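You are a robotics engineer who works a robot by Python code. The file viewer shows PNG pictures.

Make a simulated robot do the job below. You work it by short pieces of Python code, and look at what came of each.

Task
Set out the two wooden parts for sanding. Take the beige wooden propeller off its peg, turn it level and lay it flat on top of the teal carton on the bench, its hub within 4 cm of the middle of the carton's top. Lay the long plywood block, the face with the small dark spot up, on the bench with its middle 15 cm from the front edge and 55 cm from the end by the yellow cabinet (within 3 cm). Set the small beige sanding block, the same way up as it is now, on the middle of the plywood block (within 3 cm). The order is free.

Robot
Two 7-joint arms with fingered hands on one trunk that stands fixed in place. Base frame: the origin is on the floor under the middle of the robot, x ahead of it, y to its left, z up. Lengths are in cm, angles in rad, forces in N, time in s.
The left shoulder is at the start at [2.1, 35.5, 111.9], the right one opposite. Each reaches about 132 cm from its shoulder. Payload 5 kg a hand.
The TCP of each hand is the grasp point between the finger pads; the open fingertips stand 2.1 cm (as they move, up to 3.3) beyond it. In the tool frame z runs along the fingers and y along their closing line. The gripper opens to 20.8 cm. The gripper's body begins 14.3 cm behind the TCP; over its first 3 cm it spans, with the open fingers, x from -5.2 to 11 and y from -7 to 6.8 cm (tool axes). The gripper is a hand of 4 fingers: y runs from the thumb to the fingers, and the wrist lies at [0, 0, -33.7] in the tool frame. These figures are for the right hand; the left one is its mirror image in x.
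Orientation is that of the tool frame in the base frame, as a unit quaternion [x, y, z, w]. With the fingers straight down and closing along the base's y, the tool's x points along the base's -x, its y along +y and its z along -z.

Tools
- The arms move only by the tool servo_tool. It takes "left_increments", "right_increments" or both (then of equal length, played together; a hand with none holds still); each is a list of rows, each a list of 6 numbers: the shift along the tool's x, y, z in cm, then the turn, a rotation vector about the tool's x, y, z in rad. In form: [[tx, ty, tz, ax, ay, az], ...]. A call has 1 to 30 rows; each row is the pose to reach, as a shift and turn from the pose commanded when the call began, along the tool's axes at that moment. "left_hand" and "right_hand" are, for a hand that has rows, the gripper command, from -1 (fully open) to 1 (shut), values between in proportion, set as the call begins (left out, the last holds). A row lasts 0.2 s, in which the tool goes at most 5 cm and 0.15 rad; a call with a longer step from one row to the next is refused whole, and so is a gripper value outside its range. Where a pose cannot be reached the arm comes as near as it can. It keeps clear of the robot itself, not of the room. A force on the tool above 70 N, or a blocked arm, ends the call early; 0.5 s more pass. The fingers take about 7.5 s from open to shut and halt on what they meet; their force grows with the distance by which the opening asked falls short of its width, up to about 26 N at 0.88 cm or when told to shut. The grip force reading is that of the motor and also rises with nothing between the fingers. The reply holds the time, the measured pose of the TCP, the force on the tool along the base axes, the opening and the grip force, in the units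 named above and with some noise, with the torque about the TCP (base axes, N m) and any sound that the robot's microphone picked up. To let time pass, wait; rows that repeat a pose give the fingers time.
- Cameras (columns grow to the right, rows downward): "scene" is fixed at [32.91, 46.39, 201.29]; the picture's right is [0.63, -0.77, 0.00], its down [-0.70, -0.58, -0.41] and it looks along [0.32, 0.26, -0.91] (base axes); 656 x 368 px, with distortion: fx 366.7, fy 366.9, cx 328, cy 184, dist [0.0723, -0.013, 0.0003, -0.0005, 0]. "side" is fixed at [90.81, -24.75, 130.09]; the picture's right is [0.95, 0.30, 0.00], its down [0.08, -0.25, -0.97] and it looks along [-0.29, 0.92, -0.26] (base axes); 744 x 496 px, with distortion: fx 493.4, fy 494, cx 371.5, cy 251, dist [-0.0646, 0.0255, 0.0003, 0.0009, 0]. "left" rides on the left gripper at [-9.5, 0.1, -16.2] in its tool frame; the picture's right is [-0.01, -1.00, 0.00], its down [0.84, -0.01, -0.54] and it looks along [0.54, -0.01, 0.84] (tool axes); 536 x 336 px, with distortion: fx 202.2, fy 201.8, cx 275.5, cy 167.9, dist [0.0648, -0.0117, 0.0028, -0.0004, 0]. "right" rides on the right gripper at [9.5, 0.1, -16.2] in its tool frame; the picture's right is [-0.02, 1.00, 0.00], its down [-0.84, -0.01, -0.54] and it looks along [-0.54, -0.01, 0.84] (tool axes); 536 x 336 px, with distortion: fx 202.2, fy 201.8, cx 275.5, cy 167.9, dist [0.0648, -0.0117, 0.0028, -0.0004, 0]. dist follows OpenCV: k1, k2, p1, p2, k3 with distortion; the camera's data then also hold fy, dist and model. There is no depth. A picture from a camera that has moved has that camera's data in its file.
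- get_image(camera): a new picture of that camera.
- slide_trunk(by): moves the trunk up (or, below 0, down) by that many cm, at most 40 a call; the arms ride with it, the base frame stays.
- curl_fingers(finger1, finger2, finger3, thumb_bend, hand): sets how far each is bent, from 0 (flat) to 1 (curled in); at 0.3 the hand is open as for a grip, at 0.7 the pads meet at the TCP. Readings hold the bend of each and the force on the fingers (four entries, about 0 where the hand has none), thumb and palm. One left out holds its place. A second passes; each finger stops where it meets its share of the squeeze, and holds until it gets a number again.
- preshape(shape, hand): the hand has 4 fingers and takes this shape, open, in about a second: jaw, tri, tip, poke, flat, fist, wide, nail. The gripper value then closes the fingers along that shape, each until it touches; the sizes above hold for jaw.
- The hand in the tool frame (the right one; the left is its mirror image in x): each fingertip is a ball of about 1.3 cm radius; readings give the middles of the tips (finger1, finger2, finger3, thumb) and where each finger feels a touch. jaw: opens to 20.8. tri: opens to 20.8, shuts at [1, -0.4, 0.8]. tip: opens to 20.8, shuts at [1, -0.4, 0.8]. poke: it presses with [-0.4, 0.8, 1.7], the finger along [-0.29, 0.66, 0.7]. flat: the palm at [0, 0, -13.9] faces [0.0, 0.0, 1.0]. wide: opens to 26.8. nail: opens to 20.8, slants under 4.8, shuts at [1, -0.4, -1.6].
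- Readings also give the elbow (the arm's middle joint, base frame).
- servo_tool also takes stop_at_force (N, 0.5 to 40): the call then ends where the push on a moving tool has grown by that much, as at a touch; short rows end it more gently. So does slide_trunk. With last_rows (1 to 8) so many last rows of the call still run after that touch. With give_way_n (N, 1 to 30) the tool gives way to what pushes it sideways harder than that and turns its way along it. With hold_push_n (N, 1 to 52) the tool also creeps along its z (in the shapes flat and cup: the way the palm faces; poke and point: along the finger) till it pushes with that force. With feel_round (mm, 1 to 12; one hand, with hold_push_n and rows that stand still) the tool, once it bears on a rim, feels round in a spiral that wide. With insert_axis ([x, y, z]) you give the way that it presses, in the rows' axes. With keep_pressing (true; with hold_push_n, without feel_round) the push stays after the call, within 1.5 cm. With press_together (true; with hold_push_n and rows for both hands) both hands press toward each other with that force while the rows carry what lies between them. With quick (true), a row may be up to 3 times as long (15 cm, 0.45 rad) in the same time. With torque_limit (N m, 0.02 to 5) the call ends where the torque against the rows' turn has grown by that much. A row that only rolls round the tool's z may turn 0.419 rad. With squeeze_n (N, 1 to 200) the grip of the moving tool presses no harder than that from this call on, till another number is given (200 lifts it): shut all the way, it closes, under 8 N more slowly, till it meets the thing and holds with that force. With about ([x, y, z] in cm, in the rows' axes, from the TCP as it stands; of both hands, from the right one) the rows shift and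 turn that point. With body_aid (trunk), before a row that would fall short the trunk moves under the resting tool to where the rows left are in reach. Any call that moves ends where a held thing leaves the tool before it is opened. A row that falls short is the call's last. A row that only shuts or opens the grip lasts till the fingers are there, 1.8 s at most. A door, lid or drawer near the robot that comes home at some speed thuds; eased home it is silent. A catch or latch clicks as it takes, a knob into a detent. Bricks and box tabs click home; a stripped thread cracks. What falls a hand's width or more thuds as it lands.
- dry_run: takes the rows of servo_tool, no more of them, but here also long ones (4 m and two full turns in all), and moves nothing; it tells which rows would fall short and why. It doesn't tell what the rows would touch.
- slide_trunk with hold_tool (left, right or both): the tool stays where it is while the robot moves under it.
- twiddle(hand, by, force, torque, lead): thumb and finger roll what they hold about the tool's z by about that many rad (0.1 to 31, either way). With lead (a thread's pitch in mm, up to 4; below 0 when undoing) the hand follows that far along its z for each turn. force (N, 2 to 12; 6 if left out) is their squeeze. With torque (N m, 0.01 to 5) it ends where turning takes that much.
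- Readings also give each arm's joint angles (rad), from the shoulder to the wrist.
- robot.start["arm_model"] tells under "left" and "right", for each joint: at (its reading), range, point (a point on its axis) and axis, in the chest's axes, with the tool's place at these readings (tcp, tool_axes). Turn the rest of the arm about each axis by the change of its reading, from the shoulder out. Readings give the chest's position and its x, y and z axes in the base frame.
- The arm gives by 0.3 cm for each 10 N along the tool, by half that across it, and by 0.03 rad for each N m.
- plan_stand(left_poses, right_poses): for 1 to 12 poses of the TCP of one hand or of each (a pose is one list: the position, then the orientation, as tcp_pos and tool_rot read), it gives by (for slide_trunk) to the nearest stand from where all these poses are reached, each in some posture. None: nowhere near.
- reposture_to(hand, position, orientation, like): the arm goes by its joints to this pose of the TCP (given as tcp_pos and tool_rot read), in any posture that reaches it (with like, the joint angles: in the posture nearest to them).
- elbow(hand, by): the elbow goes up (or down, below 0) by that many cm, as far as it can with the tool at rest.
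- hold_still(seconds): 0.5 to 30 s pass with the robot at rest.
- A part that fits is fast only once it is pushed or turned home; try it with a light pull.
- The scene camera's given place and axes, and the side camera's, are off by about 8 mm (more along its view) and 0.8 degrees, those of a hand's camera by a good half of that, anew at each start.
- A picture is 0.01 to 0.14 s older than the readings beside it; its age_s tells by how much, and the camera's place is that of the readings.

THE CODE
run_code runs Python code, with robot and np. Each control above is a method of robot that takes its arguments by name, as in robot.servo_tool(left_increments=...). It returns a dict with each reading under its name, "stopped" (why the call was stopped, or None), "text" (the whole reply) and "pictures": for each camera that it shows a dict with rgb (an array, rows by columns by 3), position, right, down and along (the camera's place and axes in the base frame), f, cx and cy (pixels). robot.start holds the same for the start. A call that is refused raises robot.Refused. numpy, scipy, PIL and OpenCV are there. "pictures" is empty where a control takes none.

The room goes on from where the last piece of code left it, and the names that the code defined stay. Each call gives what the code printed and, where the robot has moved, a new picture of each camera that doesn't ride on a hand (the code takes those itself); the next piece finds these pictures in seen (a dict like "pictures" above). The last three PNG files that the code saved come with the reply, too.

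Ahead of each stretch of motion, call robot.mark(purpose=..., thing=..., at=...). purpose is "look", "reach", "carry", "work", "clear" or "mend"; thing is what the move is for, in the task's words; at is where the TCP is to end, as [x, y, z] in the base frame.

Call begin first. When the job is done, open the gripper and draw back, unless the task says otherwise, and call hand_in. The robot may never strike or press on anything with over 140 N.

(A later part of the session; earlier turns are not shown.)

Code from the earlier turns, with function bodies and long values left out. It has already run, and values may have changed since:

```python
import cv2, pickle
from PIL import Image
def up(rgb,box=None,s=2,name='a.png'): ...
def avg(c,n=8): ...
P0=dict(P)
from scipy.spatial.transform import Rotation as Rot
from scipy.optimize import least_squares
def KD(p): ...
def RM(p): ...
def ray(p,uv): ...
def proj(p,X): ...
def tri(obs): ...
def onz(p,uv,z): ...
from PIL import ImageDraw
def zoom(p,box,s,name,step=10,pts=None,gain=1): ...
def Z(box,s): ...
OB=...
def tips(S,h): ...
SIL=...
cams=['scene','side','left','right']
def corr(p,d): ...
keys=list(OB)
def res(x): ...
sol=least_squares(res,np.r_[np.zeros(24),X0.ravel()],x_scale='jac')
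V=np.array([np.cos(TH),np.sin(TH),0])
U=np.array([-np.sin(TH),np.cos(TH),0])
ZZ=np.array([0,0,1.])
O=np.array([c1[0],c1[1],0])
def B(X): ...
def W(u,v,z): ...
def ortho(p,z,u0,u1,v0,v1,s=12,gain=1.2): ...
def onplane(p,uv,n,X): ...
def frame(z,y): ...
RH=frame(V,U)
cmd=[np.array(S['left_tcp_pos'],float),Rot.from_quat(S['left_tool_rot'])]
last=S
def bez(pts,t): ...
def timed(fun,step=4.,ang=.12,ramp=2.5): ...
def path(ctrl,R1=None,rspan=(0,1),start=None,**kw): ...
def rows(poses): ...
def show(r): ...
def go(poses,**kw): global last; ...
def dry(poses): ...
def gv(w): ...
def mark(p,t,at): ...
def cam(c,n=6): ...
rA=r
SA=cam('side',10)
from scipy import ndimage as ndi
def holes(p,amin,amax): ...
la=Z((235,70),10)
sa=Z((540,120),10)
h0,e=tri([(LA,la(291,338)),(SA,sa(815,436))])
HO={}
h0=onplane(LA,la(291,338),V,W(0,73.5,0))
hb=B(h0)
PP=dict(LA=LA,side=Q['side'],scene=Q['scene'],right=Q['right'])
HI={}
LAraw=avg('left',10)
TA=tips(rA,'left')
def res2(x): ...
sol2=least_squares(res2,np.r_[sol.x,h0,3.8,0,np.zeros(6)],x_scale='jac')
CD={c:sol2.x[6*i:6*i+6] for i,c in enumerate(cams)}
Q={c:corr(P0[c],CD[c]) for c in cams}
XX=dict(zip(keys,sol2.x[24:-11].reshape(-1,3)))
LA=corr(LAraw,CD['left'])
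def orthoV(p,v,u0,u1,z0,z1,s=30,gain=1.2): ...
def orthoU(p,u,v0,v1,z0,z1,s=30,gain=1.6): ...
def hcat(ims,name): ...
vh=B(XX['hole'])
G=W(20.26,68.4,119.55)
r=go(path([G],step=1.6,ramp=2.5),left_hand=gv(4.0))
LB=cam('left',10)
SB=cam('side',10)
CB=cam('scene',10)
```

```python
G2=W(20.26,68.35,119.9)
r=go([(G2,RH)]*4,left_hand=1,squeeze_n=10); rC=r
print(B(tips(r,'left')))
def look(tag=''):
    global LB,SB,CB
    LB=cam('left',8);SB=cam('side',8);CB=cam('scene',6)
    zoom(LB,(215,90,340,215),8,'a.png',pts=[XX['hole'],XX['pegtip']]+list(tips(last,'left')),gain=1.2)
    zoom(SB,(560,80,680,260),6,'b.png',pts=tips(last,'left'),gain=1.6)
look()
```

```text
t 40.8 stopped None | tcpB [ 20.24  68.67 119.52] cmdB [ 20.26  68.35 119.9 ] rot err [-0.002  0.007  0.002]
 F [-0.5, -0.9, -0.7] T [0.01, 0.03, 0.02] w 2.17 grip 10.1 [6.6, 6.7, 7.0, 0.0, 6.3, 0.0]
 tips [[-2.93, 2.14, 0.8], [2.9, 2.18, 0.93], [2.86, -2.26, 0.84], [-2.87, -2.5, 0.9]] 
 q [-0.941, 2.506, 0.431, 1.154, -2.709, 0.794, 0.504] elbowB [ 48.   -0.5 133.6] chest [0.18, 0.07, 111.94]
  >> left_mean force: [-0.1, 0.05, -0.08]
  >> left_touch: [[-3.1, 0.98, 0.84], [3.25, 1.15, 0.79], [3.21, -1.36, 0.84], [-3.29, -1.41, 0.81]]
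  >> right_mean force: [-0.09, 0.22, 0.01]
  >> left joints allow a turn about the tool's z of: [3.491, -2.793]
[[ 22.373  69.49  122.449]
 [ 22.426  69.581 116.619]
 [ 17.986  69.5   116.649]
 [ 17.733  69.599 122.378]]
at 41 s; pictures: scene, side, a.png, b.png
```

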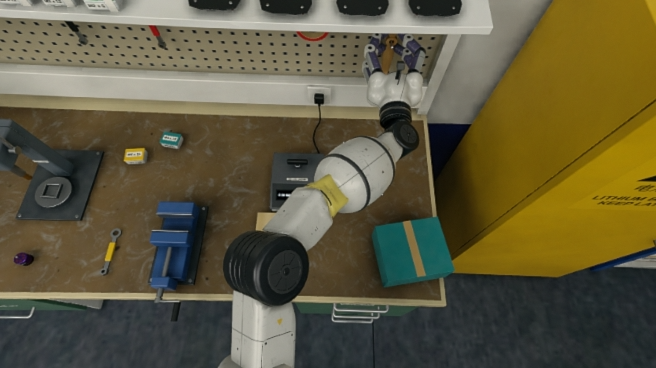

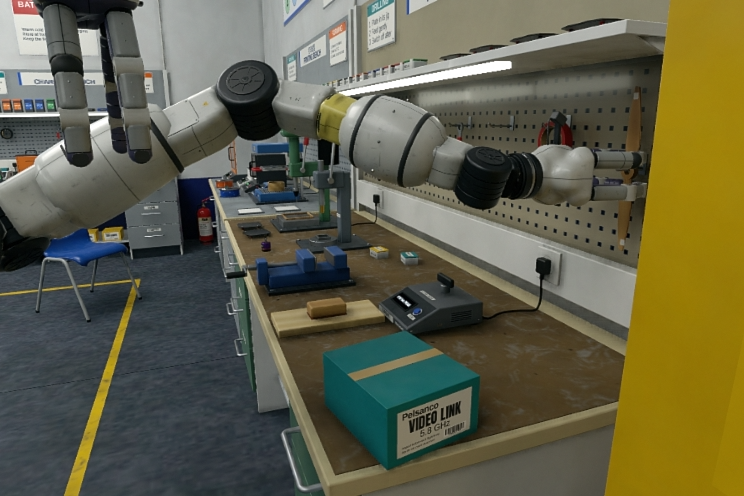

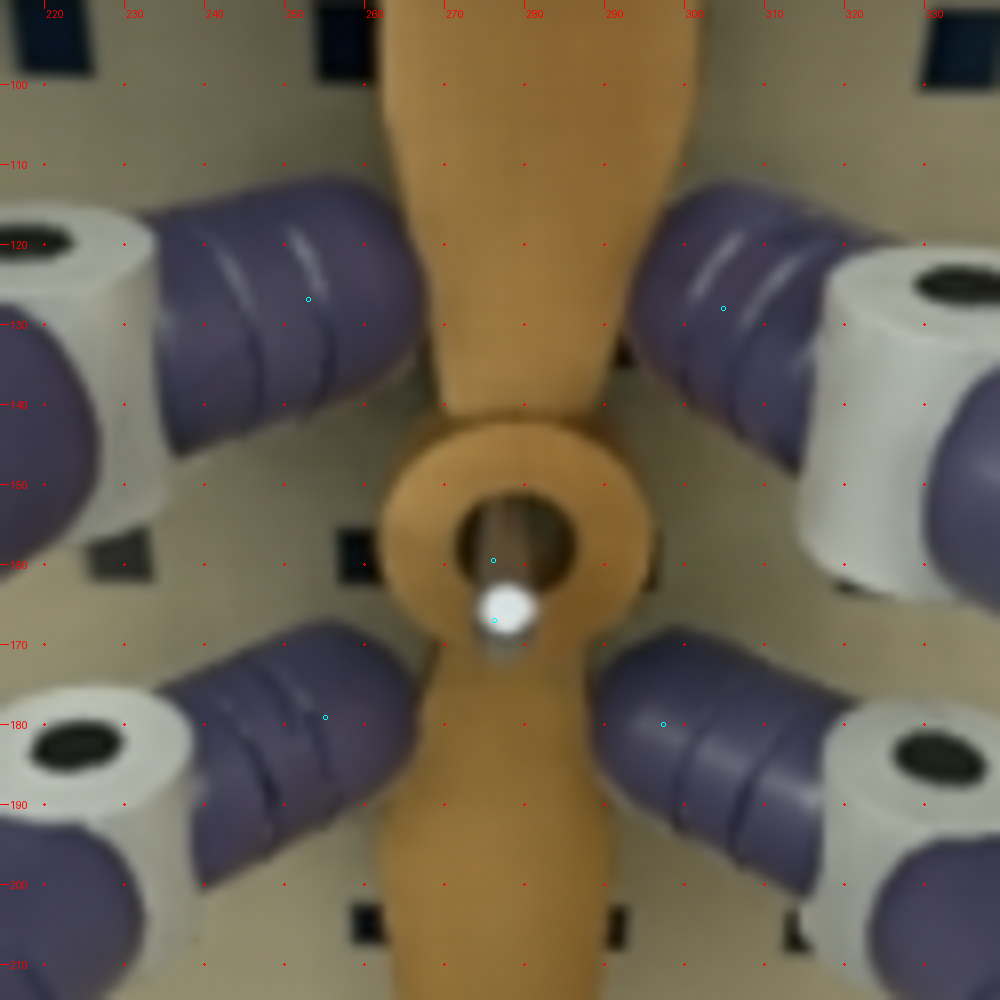

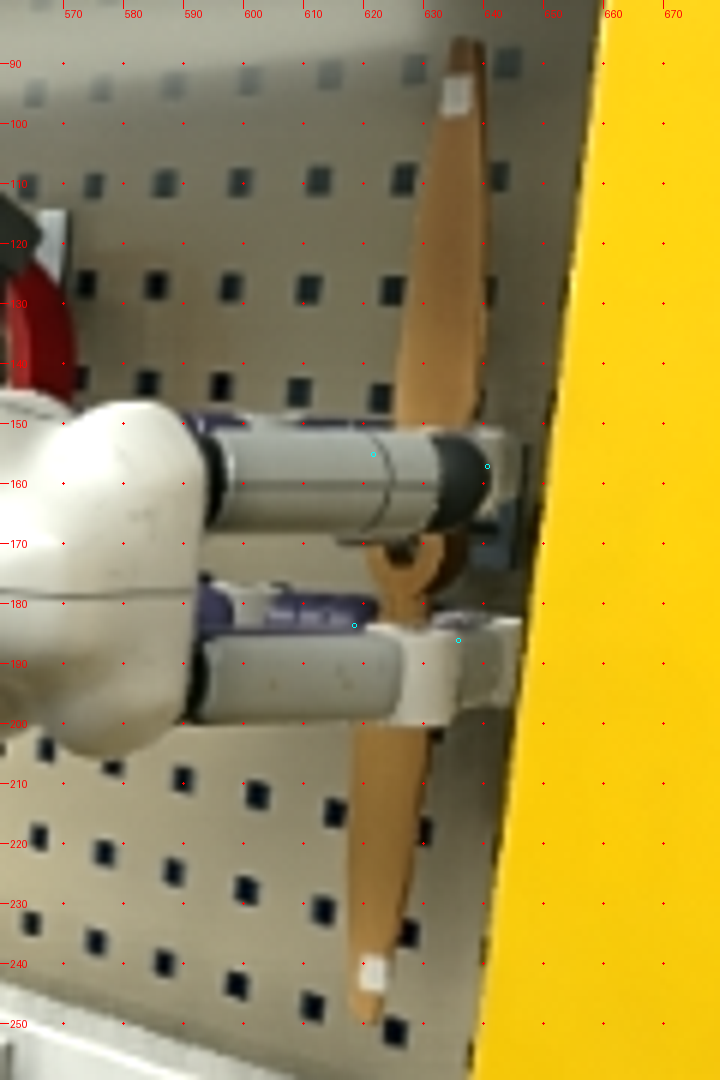

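```python
print('cam housing top',B(onplane(SA,(515,113),U,W(20.2,0,0))),'tcp',B(rA['left_tcp_pos']))
print('shelf under',B(onplane(Q['side'],(1253/2,66/2),V,W(0,47.9,0))),'lamp end',B(onplane(Q['side'],(1020/2,140/2),V,W(0,53,0))))
bend=np.array([66.35,119.93]);tipp=np.array([65.58,120.75]);dd=(tipp-bend)/np.linalg.norm(tipp-bend);nn=np.array([dd[1],-dd[0]])
rod=[np.array([v,119.93+s*.26]) for v in np.arange(66.35,73,.02) for s in(-1,1)]+[bend+(tipp-bend)*t+s*.26*nn for t in np.linspace(0,1,60) for s in(-1,1)]
rod=np.array(rod)
def clear(v,z,th):
    a=np.array([np.cos(th),-np.sin(th)]);n=np.array([np.sin(th),np.cos(th)]);d=rod-[v,z]
    m=np.abs(d@a)<.6
    return .7-np.abs(d[m]@n).max() if m.any() else 1
for v,th in [(69,1),(68.5,4),(68,7),(67.5,10),(67.2,12),(66.9,14),(66.6,16),(66.3,18),(66,20),(65.7,21),(65.4,22),(65.1,23)]:
    zs=np.arange(119.5,121.4,.02);c=[clear(v,z,np.radians(th)) for z in zs];i=np.argmax(c)
    print(v,th,round(zs[i],2),round(c[i],2),'top tip v',round(v+16.5*np.sin(np.radians(th)),1))
HUB=np.array([0,0,.8])
def tilt(deg): t=np.radians(deg); return frame(V*np.cos(t)-ZZ*np.sin(t),U)
off=B(G2+RH.apply(HUB))-np.array([20.14,69.42,119.52]);print(off)
def hp(u,v,z,deg): R=tilt(deg); return (W(*(np.array([u,v,z])+off))-R.apply(HUB),R)
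st1=[hp(20.2,69.35,119.75,0),hp(20.24,69.05,119.9,1.5),hp(20.24,68.6,119.93,4),hp(20.24,68.1,119.93,7),hp(20.24,67.6,119.93,10),hp(20.24,67.25,119.93,12)]
dry(st1+[hp(20.24,66,120.3,20),hp(20.24,64,121.8,24)])
```

```text
cam housing top [ 20.2    41.074 130.615] tcp [ 20.136  59.181 119.26 ]
shelf under [  3.64   47.9   141.878] lamp end [ 39.21   53.    139.885]
69 1 119.94 0.42 top tip v 69.3
68.5 4 119.94 0.39 top tip v 69.7
68 7 119.94 0.36 top tip v 70.0
67.5 10 119.94 0.32 top tip v 70.4
67.2 12 119.94 0.3 top tip v 70.6
66.9 14 119.94 0.3 top tip v 70.9
66.6 16 120.0 0.31 top tip v 71.1
66.3 18 120.18 0.23 top tip v 71.4
66 20 120.32 0.21 top tip v 71.6
65.7 21 120.46 0.24 top tip v 71.6
65.4 22 120.68 0.33 top tip v 71.6
65.1 23 120.9 0.43 top tip v 71.5
[ 0.12 -0.27  0.38]
8 every row is in reach
left fingertips at the last pose, as now bent (base frame): [[105.7, 84.2, 124.5], [103.9, 82.9, 119.2], [106.5, 79.3, 119.2], [108.5, 80.7, 124.5]]
at 41 s; pictures: scene, side
```

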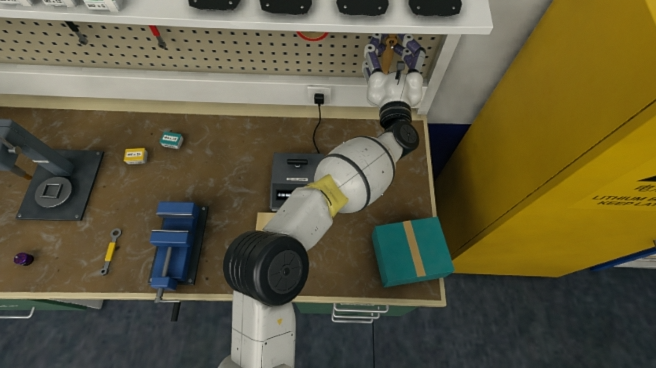

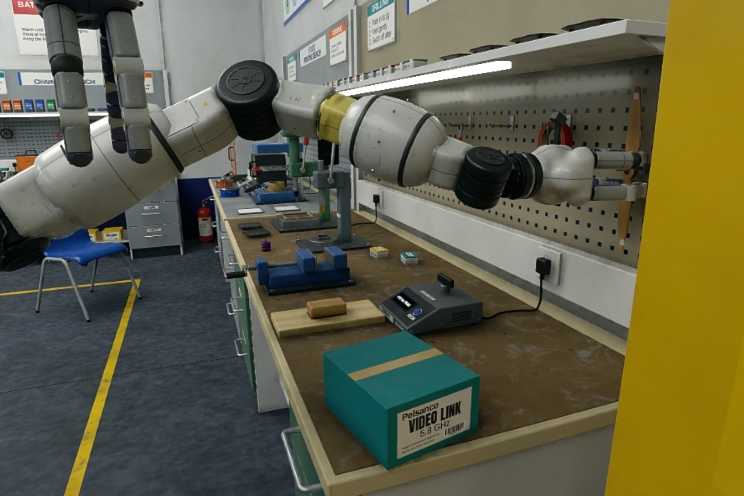

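```python
from scipy.interpolate import PchipInterpolator
def hpath(K,n):
    K=np.array(K,float); f=PchipInterpolator(np.arange(len(K)),K)
    return [hp(*f(t)) for t in np.linspace(0,len(K)-1,n+1)[1:]]
CT=np.mean([XX[k] for k in ['cBL','cBR','cFL','cFR']],0); print(B(CT))
mark('carry','beige wooden propeller',CT+[0,0,2.3])
st1=hpath([(20.14,69.42,119.52,0),(20.2,69.35,119.75,0),(20.24,69.05,119.9,1.5),(20.24,68.6,119.93,4),(20.24,68.1,119.93,7),(20.24,67.6,119.93,10),(20.24,67.3,119.93,12)],10)
r=go(st1,stop_at_force=4,squeeze_n=14)
def hubnow(r): return B(np.array(r['left_tcp_pos'])+Rot.from_quat(r['left_tool_rot']).apply(HUB+[0,-.1,0]))
print('hub',hubnow(r)); look()
```

```text
[11.126 14.961 91.853]
t 43.3 stopped None | tcpB [ 20.38  66.59 120.31] cmdB [ 20.36  66.25 120.48] rot err [-0.003  0.002 -0.   ]
 F [0.1, 0.1, -0.5] T [0.0, -0.02, 0.05] w 2.12 grip 13.8 [12.1, 12.4, 12.4, 0.0, 11.8, 0.1]
 tips [[-3.0, 1.98, 0.79], [2.87, 2.14, 0.78], [2.86, -2.26, 0.84], [-2.87, -2.5, 0.9]] 
 q [-0.866, 2.473, 0.511, 1.164, -2.351, 0.749, 0.122] elbowB [ 50.6  -1.8 135.7] chest [0.21, 0.07, 111.93]
  >> left_touch: [[-3.07, 1.04, 0.85], [3.16, 1.15, 0.85], [3.05, -1.25, 0.84], [-3.15, -1.36, 0.79]]
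  >> left joints allow a turn about the tool's z of: [3.142, -3.142]
hub [ 20.279  67.371 120.142]
at 43 s; pictures: scene, side, a.png, b.png
```

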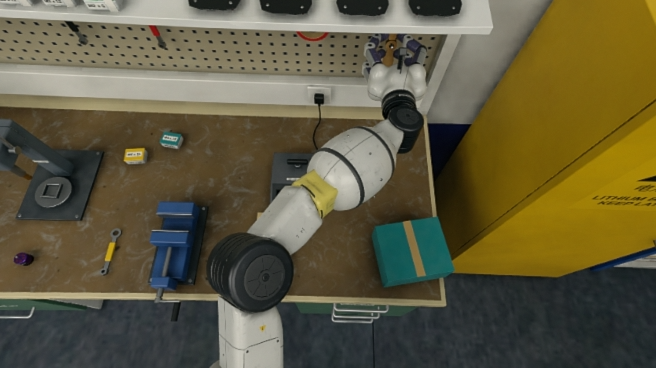

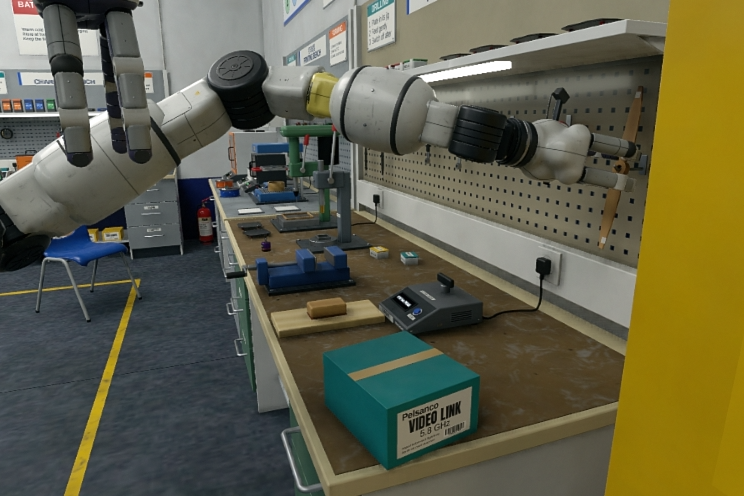

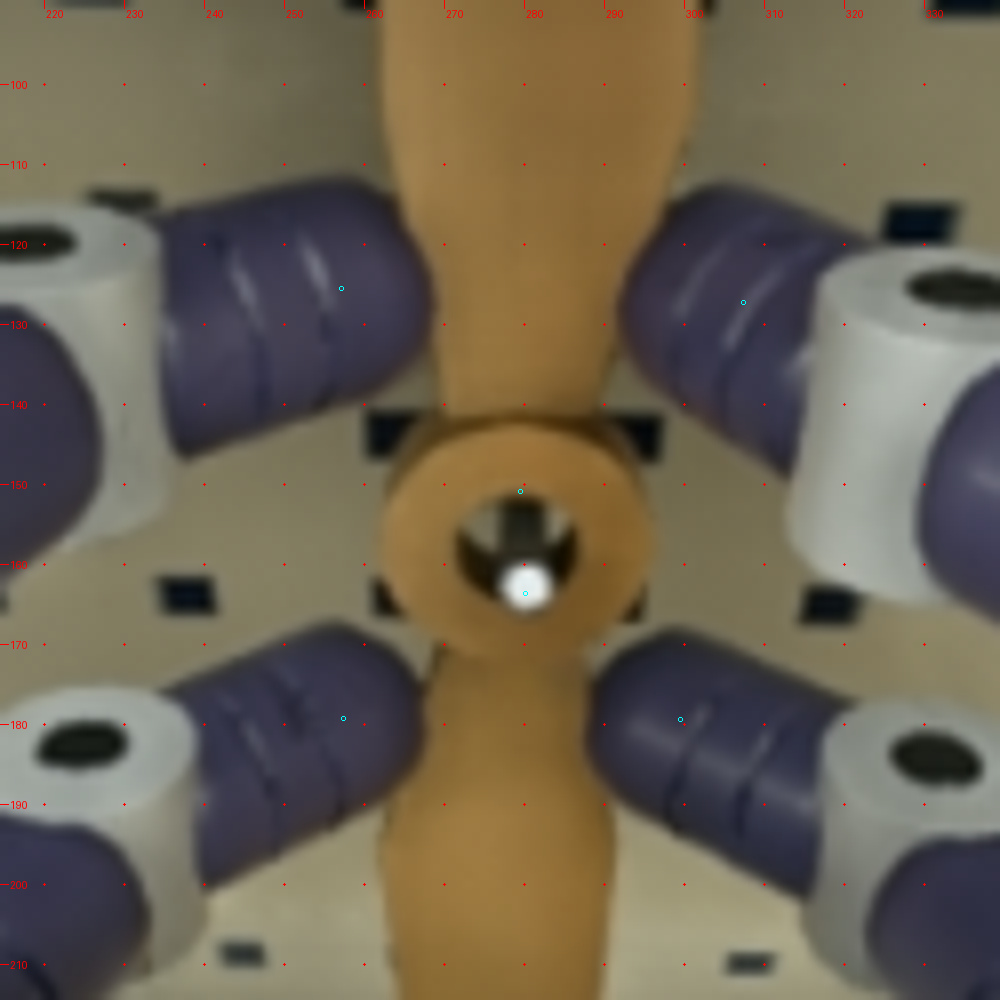

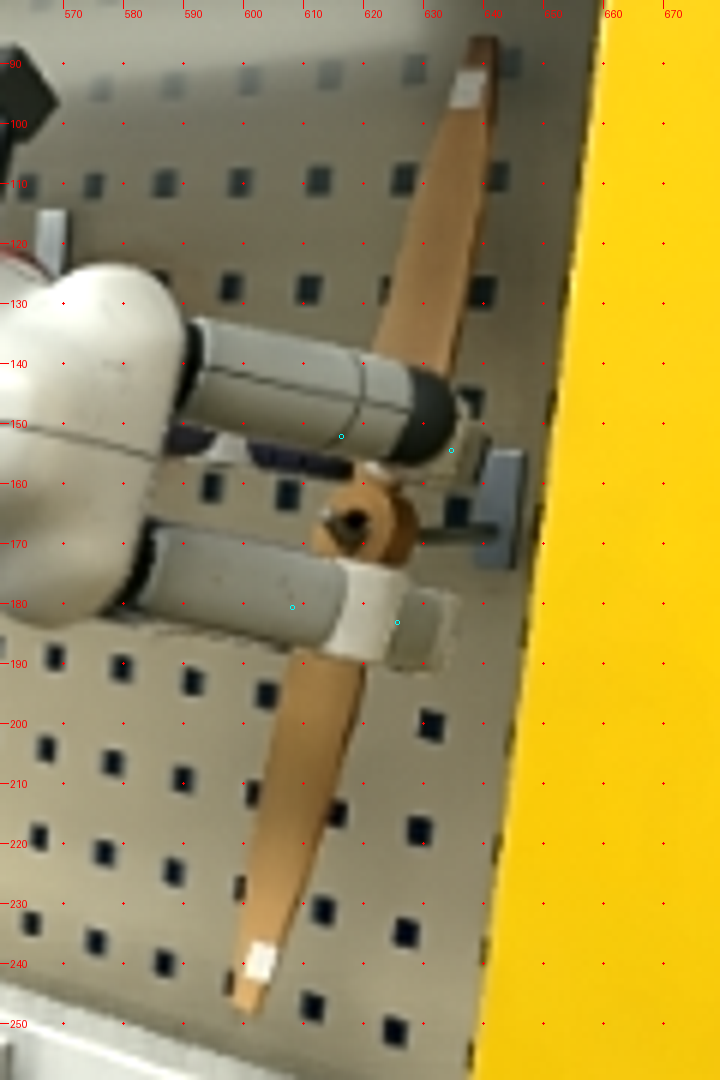

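```python
off=off+np.array([-.07,-.03,-.2])
st2=hpath([(20.3,67.33,120.13,12),(20.26,66.95,120.03,14),(20.24,66.6,120.03,16),(20.24,66.3,120.17,18),(20.24,66.0,120.31,20),(20.24,65.7,120.46,21),(20.24,65.35,120.7,22),(20.24,64.9,121.03,23),(20.24,64.2,121.4,24)],14)
r=go(st2,stop_at_force=4)
print('hub',hubnow(r)); look()
```

```text
t 46.7 stopped None | tcpB [ 20.51  63.54 121.56] cmdB [ 20.29  63.17 121.91] rot err [-0.     0.006  0.003]
 F [0.2, -0.8, 0.4] T [-0.01, 0.02, -0.01] w 2.15 grip 14.2 [11.9, 12.6, 12.5, 0.0, 11.8, 0.1]
 tips [[-3.0, 1.98, 0.79], [2.87, 2.14, 0.78], [2.86, -2.26, 0.84], [-2.87, -2.27, 0.79]] 
 q [-0.827, 2.456, 0.627, 1.117, -1.965, 0.829, -0.293] elbowB [ 51.8  -2.2 137.3] chest [0.17, 0.07, 111.93]
  >> left_touch: [[-3.07, 1.12, 0.75], [3.23, 1.15, 0.8], [3.14, -1.33, 0.71], [-3.14, -1.34, 0.8]]
  >> left joints allow a turn about the tool's z of: [2.793, -3.491]
hub [ 20.41   64.268 121.23 ]
at 47 s; pictures: scene, side, a.png, b.png
```

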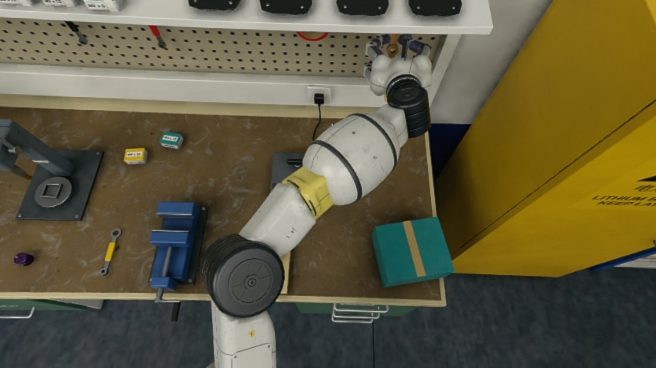

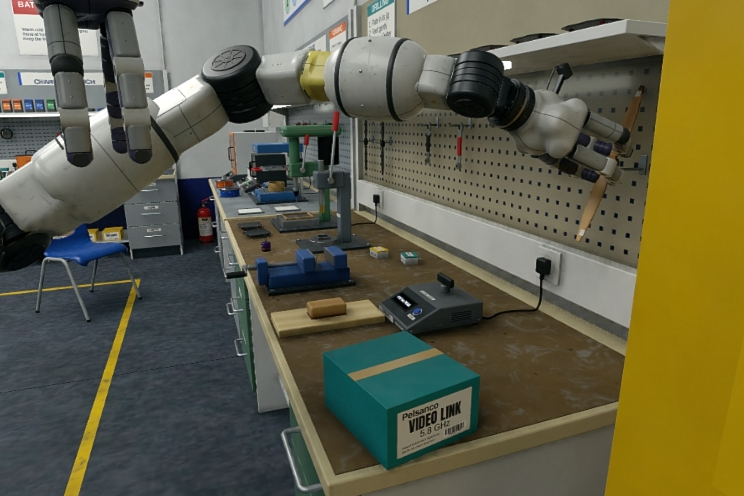

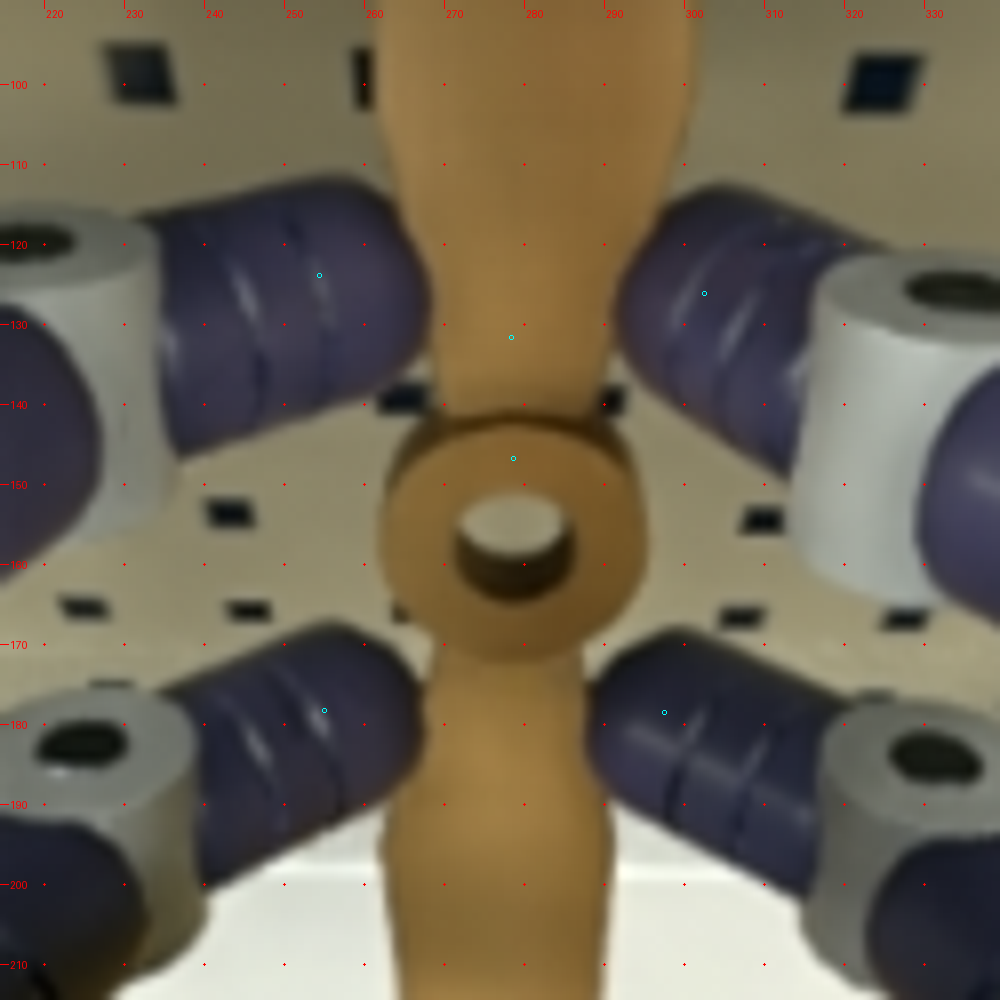

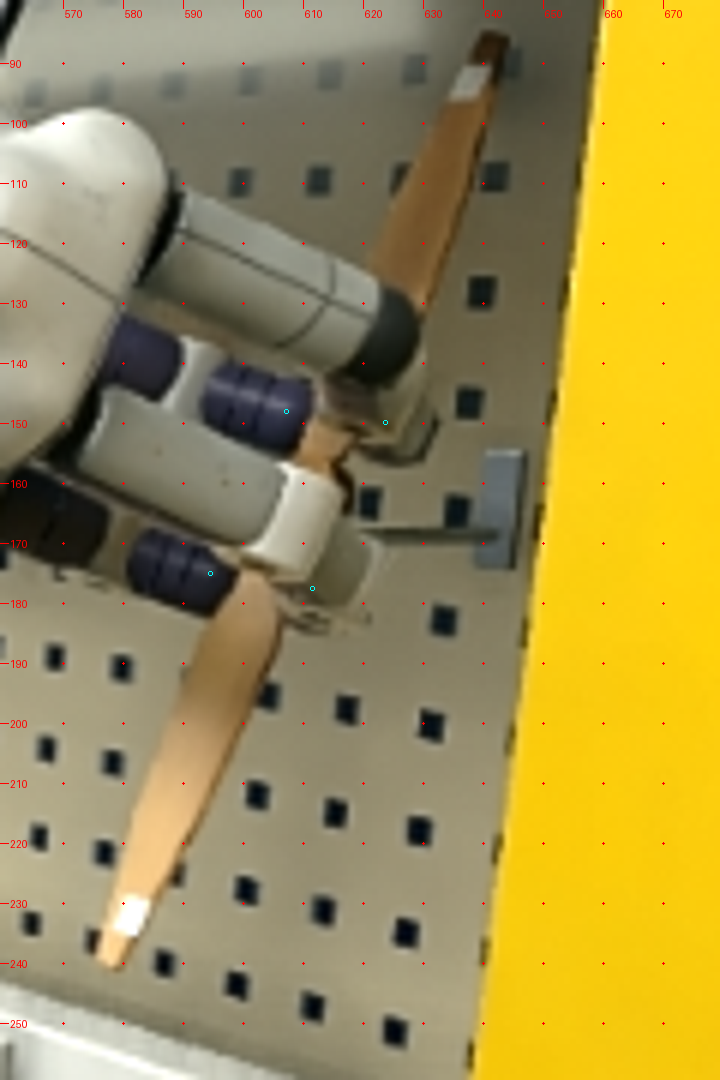

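```python
a=np.radians(36); RF=frame(-ZZ,U*np.cos(a)+V*np.sin(a))
pl=path([W(20,48,119),W(11.15,15,114),W(11.15,14.95,95.3)],RF,rspan=(.13,.9),step=4.0,ang=.11,ramp=3)
for p,R in pl:
    print(B(p).round(1),'wrist',B(p+R.apply([0,0,-33.7])).round(0),'cam',B(p+R.apply([-11.6,0,-17.5])).round(1),'tips',B(p+R.apply([-16.5,0,.8])).round(0),B(p+R.apply([16.5,0,.8])).round(0),'peg',R.inv().apply(XX['pegtip']-p).round(1))
dry(pl)
```

```text
[ 20.3  62.1 121.7] wrist [ 20.  31. 135.] cam [ 20.3  50.8 139.4] tips [ 20.  69. 136.] [ 20.  56. 106.] peg [-0.6  0.   3.6]
[ 20.1  59.8 121.3] wrist [ 20.  29. 135.] cam [ 20.1  48.6 139. ] tips [ 20.  67. 136.] [ 20.  54. 106.] peg [-1.9  0.2  5.5]
[ 19.8  56.5 120.6] wrist [ 20.  26. 134.] cam [ 19.8  45.2 138.4] tips [ 20.  64. 135.] [ 20.  51. 105.] peg [-3.8  0.5  8.3]
[ 19.3  52.7 119.9] wrist [ 20.  23. 136.] cam [ 19.2  43.1 138.6] tips [ 18.  61. 134.] [ 20.  45. 105.] peg [-7.   1.6 10.8]
[ 18.7  48.8 119.1] wrist [ 20.  21. 138.] cam [ 18.4  41.  138.5] tips [ 17.  59. 132.] [ 20.  40. 105.] peg [-10.6   3.3  12.7]
[ 18.   45.  118.1] wrist [ 20.  19. 140.] cam [ 17.5  38.8 138.2] tips [ 16.  56. 130.] [ 20.  35. 105.] peg [-14.5   5.4  14. ]
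[ 17.3  41.2 117.1] wrist [ 20.  17. 141.] cam [ 16.4  36.8 137.6] tips [ 14.  53. 128.] [ 20.  31. 105.] peg [-18.6   7.9  14.4]
[ 16.5  37.5 116. ] wrist [ 20.  16. 142.] cam [ 15.3  34.7 136.8] tips [ 12.  50. 126.] [ 20.  26. 105.] peg [-22.6  10.8  14. ]
[ 15.7  33.8 114.7] wrist [ 19.  15. 142.] cam [ 14.   32.8 135.6] tips [ 11.  47. 123.] [ 20.  22. 105.] peg [-26.6  14.1  12.7]
[ 14.9  30.2 113.2] wrist [ 18.  14. 142.] cam [ 12.6  30.9 134.1] tips [  9.  44. 121.] [ 20.  17. 104.] peg [-30.3  17.7  10.4]
[ 14.1  26.7 111.5] wrist [ 17.  13. 142.] cam [ 11.1  29.2 132.1] tips [  8.  41. 117.] [ 20.  13. 104.] peg [-33.5  21.6   6.9]
[ 13.3  23.4 109.4] wrist [ 16.  13. 141.] cam [  9.5  27.6 129.6] tips [  6.  38. 114.] [ 20.  10. 103.] peg [-36.   25.6   2.2]
[ 12.6  20.6 107.1] wrist [ 15.  13. 140.] cam [  8.   26.4 126.7] tips [  5.  35. 110.] [ 21.   7. 103.] peg [-37.3  29.4  -3.6]
[ 12.   18.2 104.5] wrist [ 13.  14. 138.] cam [  6.5  25.6 123.4] tips [  3.  32. 106.] [ 21.   4. 102.] peg [-37.4  32.8 -10.2]
[ 11.5  16.4 101.7] wrist [ 12.  15. 135.] cam [  5.1  25.3 119.6] tips [  2.  30. 101.] [ 21.   3. 100.] peg [-35.9  35.6 -17.4]
[11.3 15.3 98.7] wrist [ 11.  15. 132.] cam [  4.4  24.7 116.2] tips [ 2. 29. 98.] [21.  2. 98.] peg [-35.3  36.8 -22.1]
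[11.2 15.  96.4] wrist [ 11.  15. 130.] cam [  4.3  24.4 113.9] tips [ 1. 28. 96.] [21.  2. 96.] peg [-35.6  37.1 -24.3]
[11.1 14.9 95.3] wrist [ 11.  15. 129.] cam [  4.3  24.3 112.8] tips [ 1. 28. 94.] [21.  2. 94.] peg [-35.6  37.1 -25.5]
18 every row is in reach
left fingertips at the last pose, as now bent (base frame): [[75.8, 46.8, 94.4], [70.0, 46.7, 94.4], [70.2, 42.3, 94.4], [76.0, 42.5, 94.4]]
at 47 s; pictures: scene, side
```

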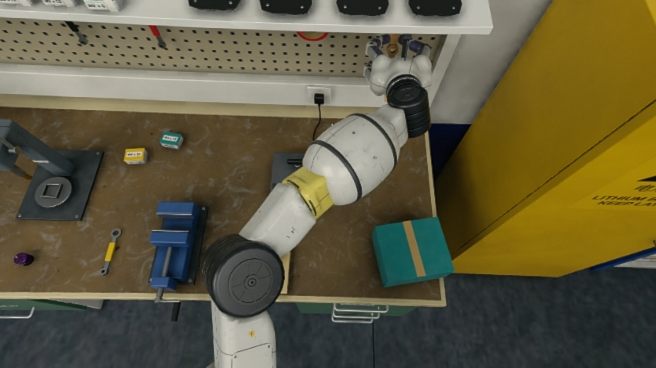

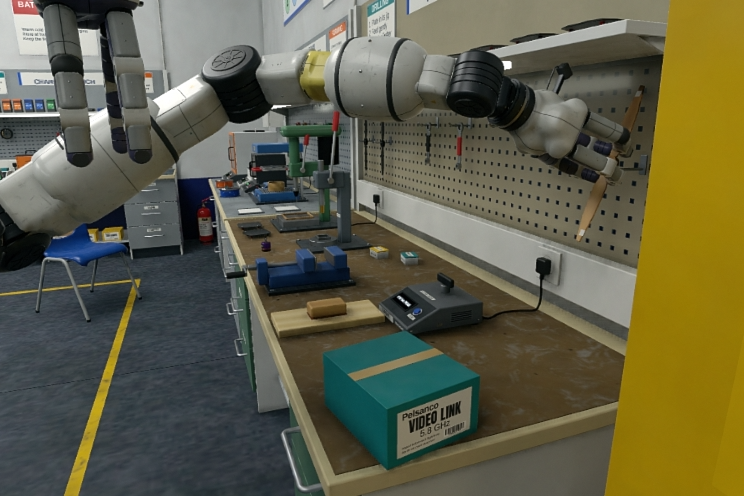

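```python
pl=path([W(20,47,117),W(11.15,15,108),W(11.15,14.95,95.2)],RF,rspan=(.13,.9),step=4.0,ang=.11,ramp=3)
lo=min(B(p+R.apply([16.5,0,.8]))[2] for p,R in pl[:-4]); print(lo)
d=robot.dry_run(left_increments=rows(pl))['text'];print(d)
if lo>96 and d.startswith('every row'):
    mark('carry','beige wooden propeller',W(11.15,14.95,94.1))
    r=go(pl)
    LB=cam('left',6);SB=cam('side',6)
    up(LB['rgb'],None,2,'left.png'); zoom(SB,(290,290,510,430),6,'b.png',gain=1.4)
    ortho(LB,91.95,-5,28,-2,30,25).save('a.png')
```

```text
99.35040040374889
every row is in reach
left fingertips at the last pose, as now bent (base frame): [[75.8, 46.8, 94.3], [70.0, 46.7, 94.3], [70.2, 42.3, 94.3], [76.0, 42.5, 94.3]]
t 50.8 stopped None | tcpB [11.11 15.08 94.93] cmdB [11.15 14.95 95.2 ] rot err [-0.002  0.006 -0.006]
 F [0.2, 0.0, -0.1] T [-0.01, 0.01, -0.01] w 2.21 grip 14.1 [13.0, 13.4, 14.1, 0.0, 12.9, 0.0]
 tips [[-3.0, 1.98, 0.79], [2.85, 2.29, 0.76], [2.86, -2.26, 0.84], [-3.07, -2.29, 0.64]] 
 q [-0.824, 2.396, 0.798, 1.607, -1.044, 1.368, -0.942] elbowB [ 53.9  -2.5 136.2] chest [0.18, 0.07, 111.95]
  >> left_touch: [[-3.06, 1.11, 0.85], [3.18, 1.22, 0.77], [3.1, -1.3, 0.71], [-3.18, -1.35, 0.72]]
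  >> left joints allow a turn about the tool's z of: [2.094, -4.014]
at 51 s; pictures: scene, side, left.png, b.png, a.png
```

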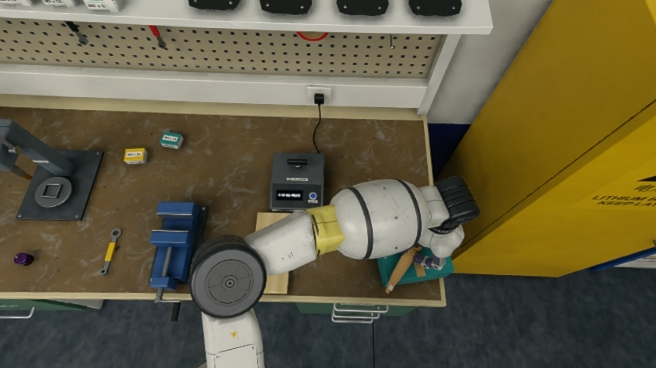

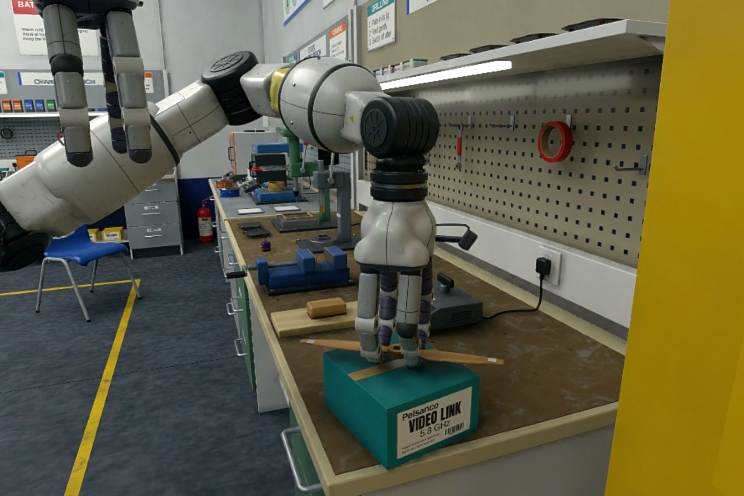

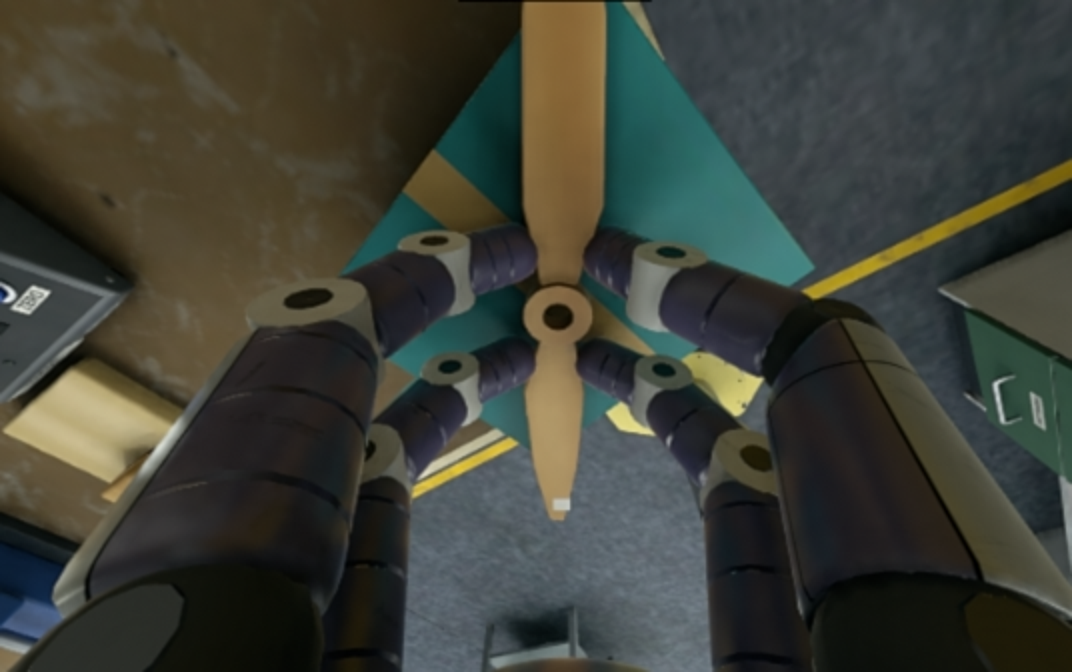

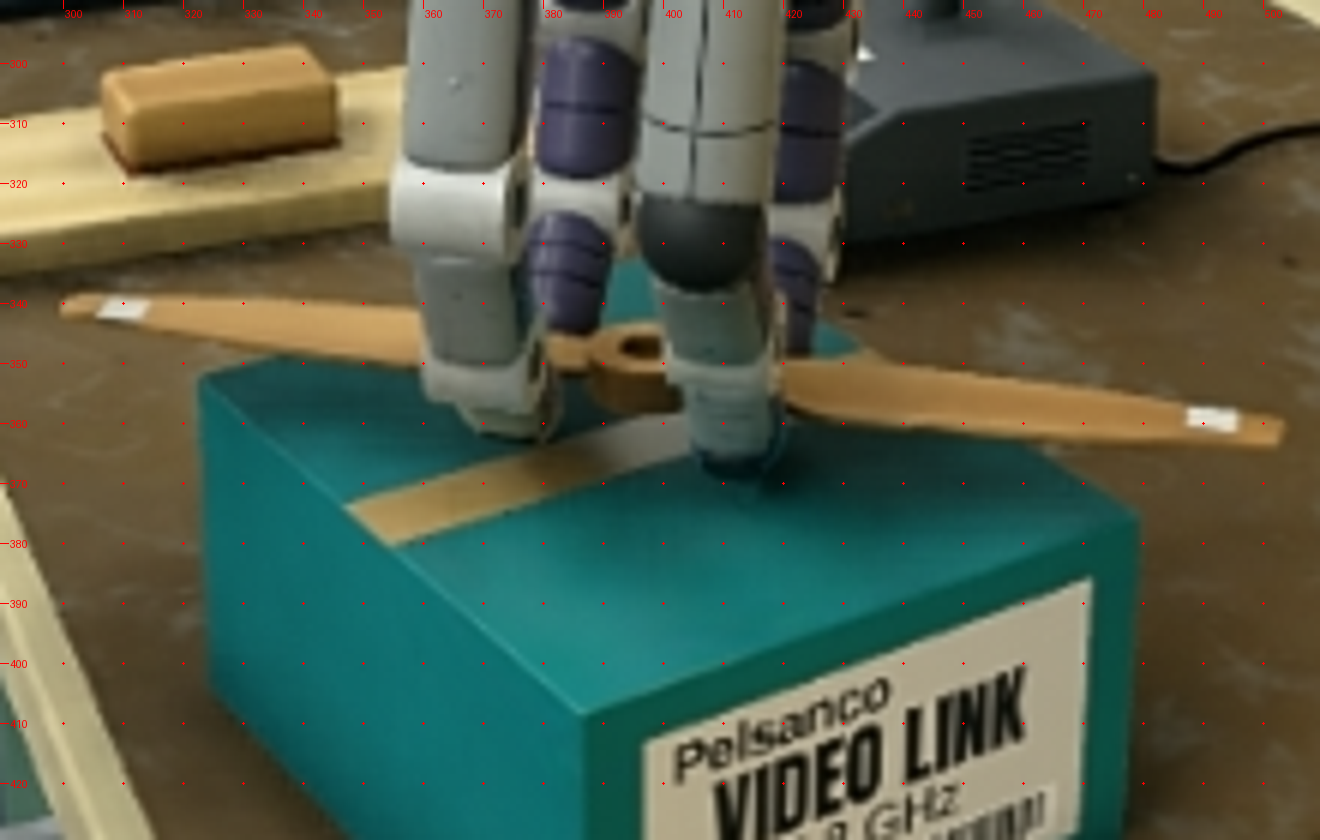

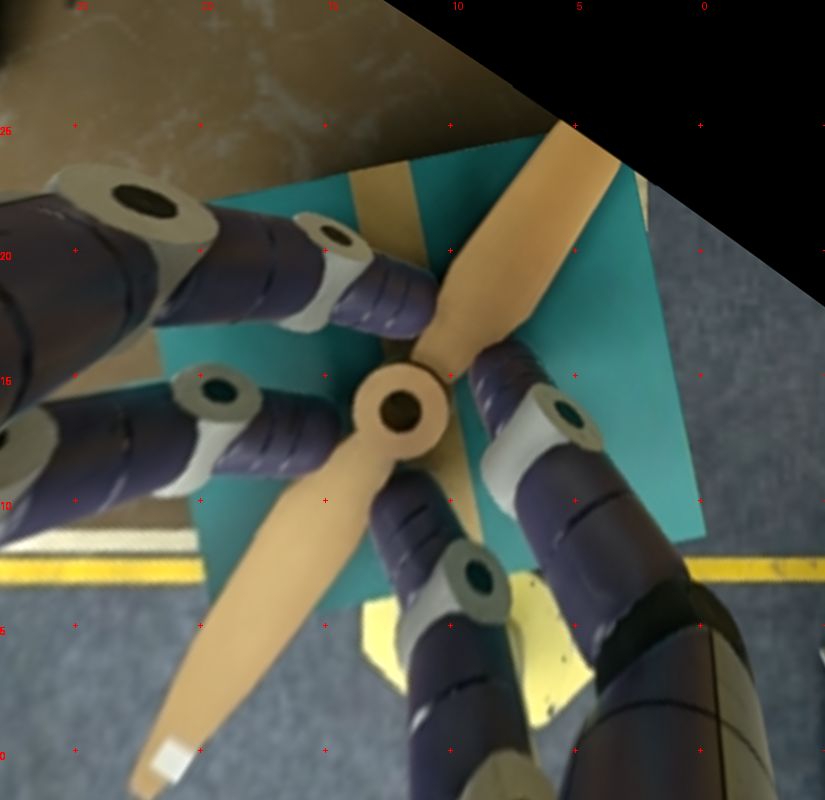

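```python
r=go(path([W(11.15,14.95,93.9)],step=.2,ramp=0),stop_at_force=3)
SB=cam('side',6); zoom(SB,(290,290,510,430),6,'b.png',gain=1.4)
```

```text
t 52.7 stopped stopped in row 7 (left hand): the force on the tool changed by as much as was asked; the commanded pose now lies on the row's line, as far along as the tool got | tcpB [11.21 15.25 94.27] cmdB [11.21 15.25 94.27] rot err [0. 0. 0.]
 F [-0.8, 0.7, 1.4] T [0.02, -0.05, 0.02] w 2.16 grip 13.7 [14.8, 13.6, 14.0, 0.0, 12.9, 0.0]
 tips [[-3.0, 1.98, 0.79], [2.85, 2.29, 0.76], [2.86, -2.26, 0.84], [-3.07, -2.29, 0.64]] 
 q [-0.831, 2.396, 0.792, 1.609, -1.047, 1.356, -0.942] elbowB [ 54.1  -2.2 136.3] chest [0.17, 0.06, 111.95]
  >> left_touch: [[-3.06, 1.12, 1.07], [3.19, 1.29, 0.81], [3.06, -1.25, 0.82], [-3.24, -1.45, 0.83]]
  >> left joints allow a turn about the tool's z of: [2.094, -4.014]
  >> stopped in row 7 (left hand): the force on the tool changed by as much as was asked; the commanded pose now lies on the row's line, as far along as the tool got
at 53 s; pictures: scene, side, b.png
```

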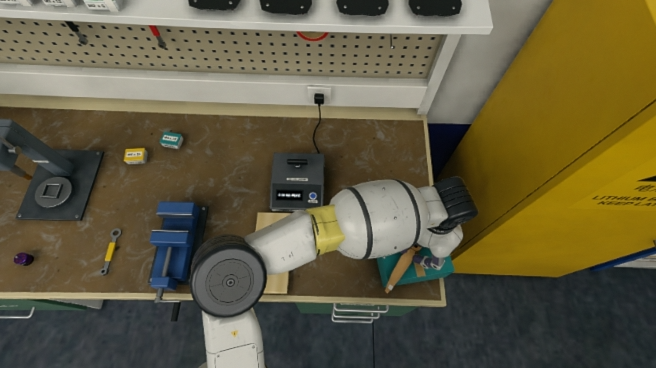

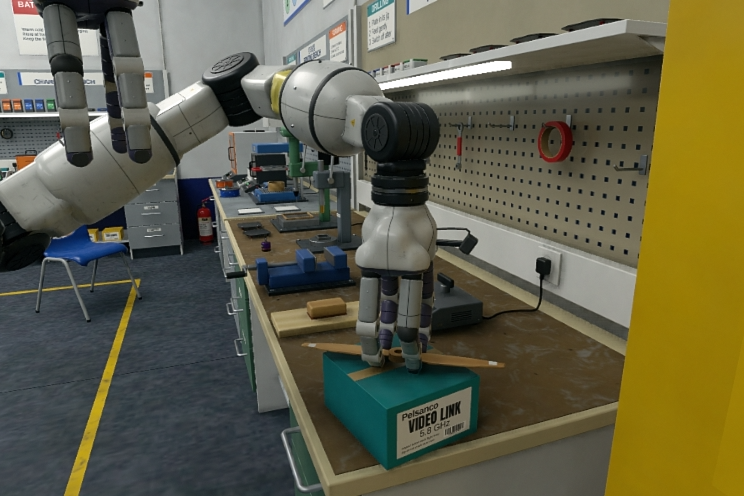

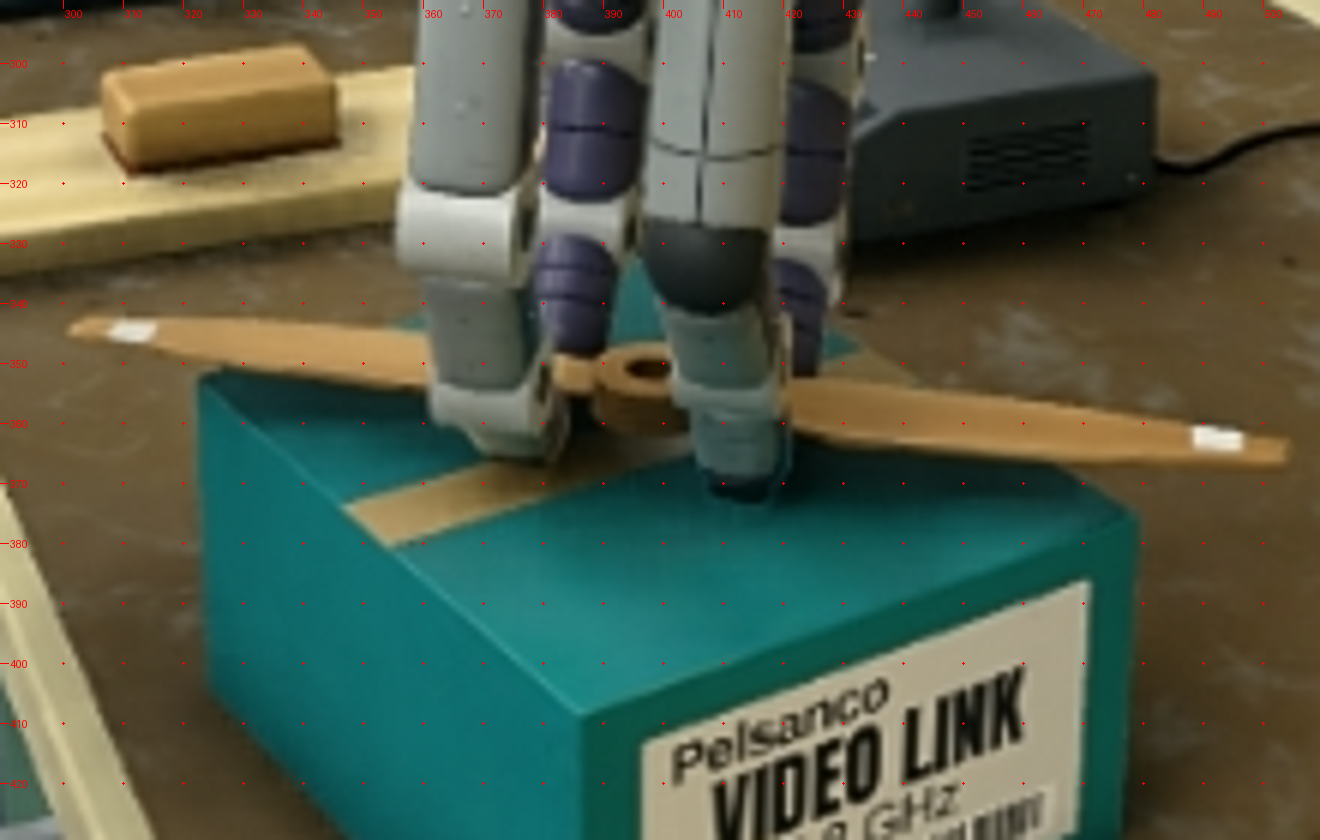

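```python
END=W(17,7,113)
mark('clear','beige wooden propeller',END)
p0=cmd[0]+[0,0,.08]
ps=[(p0,cmd[1])]*5+path([p0+[0,0,11],END],start=(p0,cmd[1]),step=3,ramp=3.5)
r=go(ps,left_hand=-1)
LB=cam('left',6);SB=cam('side',6);CB=cam('scene',6);RB=cam('right',6)
up(LB['rgb'],None,2,'left.png'); zoom(SB,(250,280,520,480),5,'b.png',gain=1.4)
hcat([ortho(LB,92.6,-5,28,-3,33,18),ortho(RB,92.6,-5,28,-3,33,18),ortho(RB,83.7,43,68,-3,33,18)],'a.png')
```

```text
t 58.0 stopped None | tcpB [ 16.93   6.93 113.09] cmdB [ 17.   7. 113.] rot err [ 0.002 -0.004  0.002]
 F [-0.4, 0.0, 0.6] T [-0.04, 0.0, -0.03] w 20.72 grip 0.0 [0.0, 0.0, 0.1, 0.0, 0.0, 0.1]
 tips [[-2.88, 11.62, 0.77], [2.95, 11.72, 0.97], [2.79, -11.68, 0.8], [-3.0, -11.71, 0.82]] 
 q [-0.548, 2.334, 0.853, 1.691, -0.927, 1.616, -0.892] elbowB [ 61.4  -8.1 142.5] chest [0.17, 0.05, 111.98]
  >> left joints allow a turn about the tool's z of: [2.269, -4.014]
at 58 s; pictures: scene, side, left.png, b.png, a.png
```

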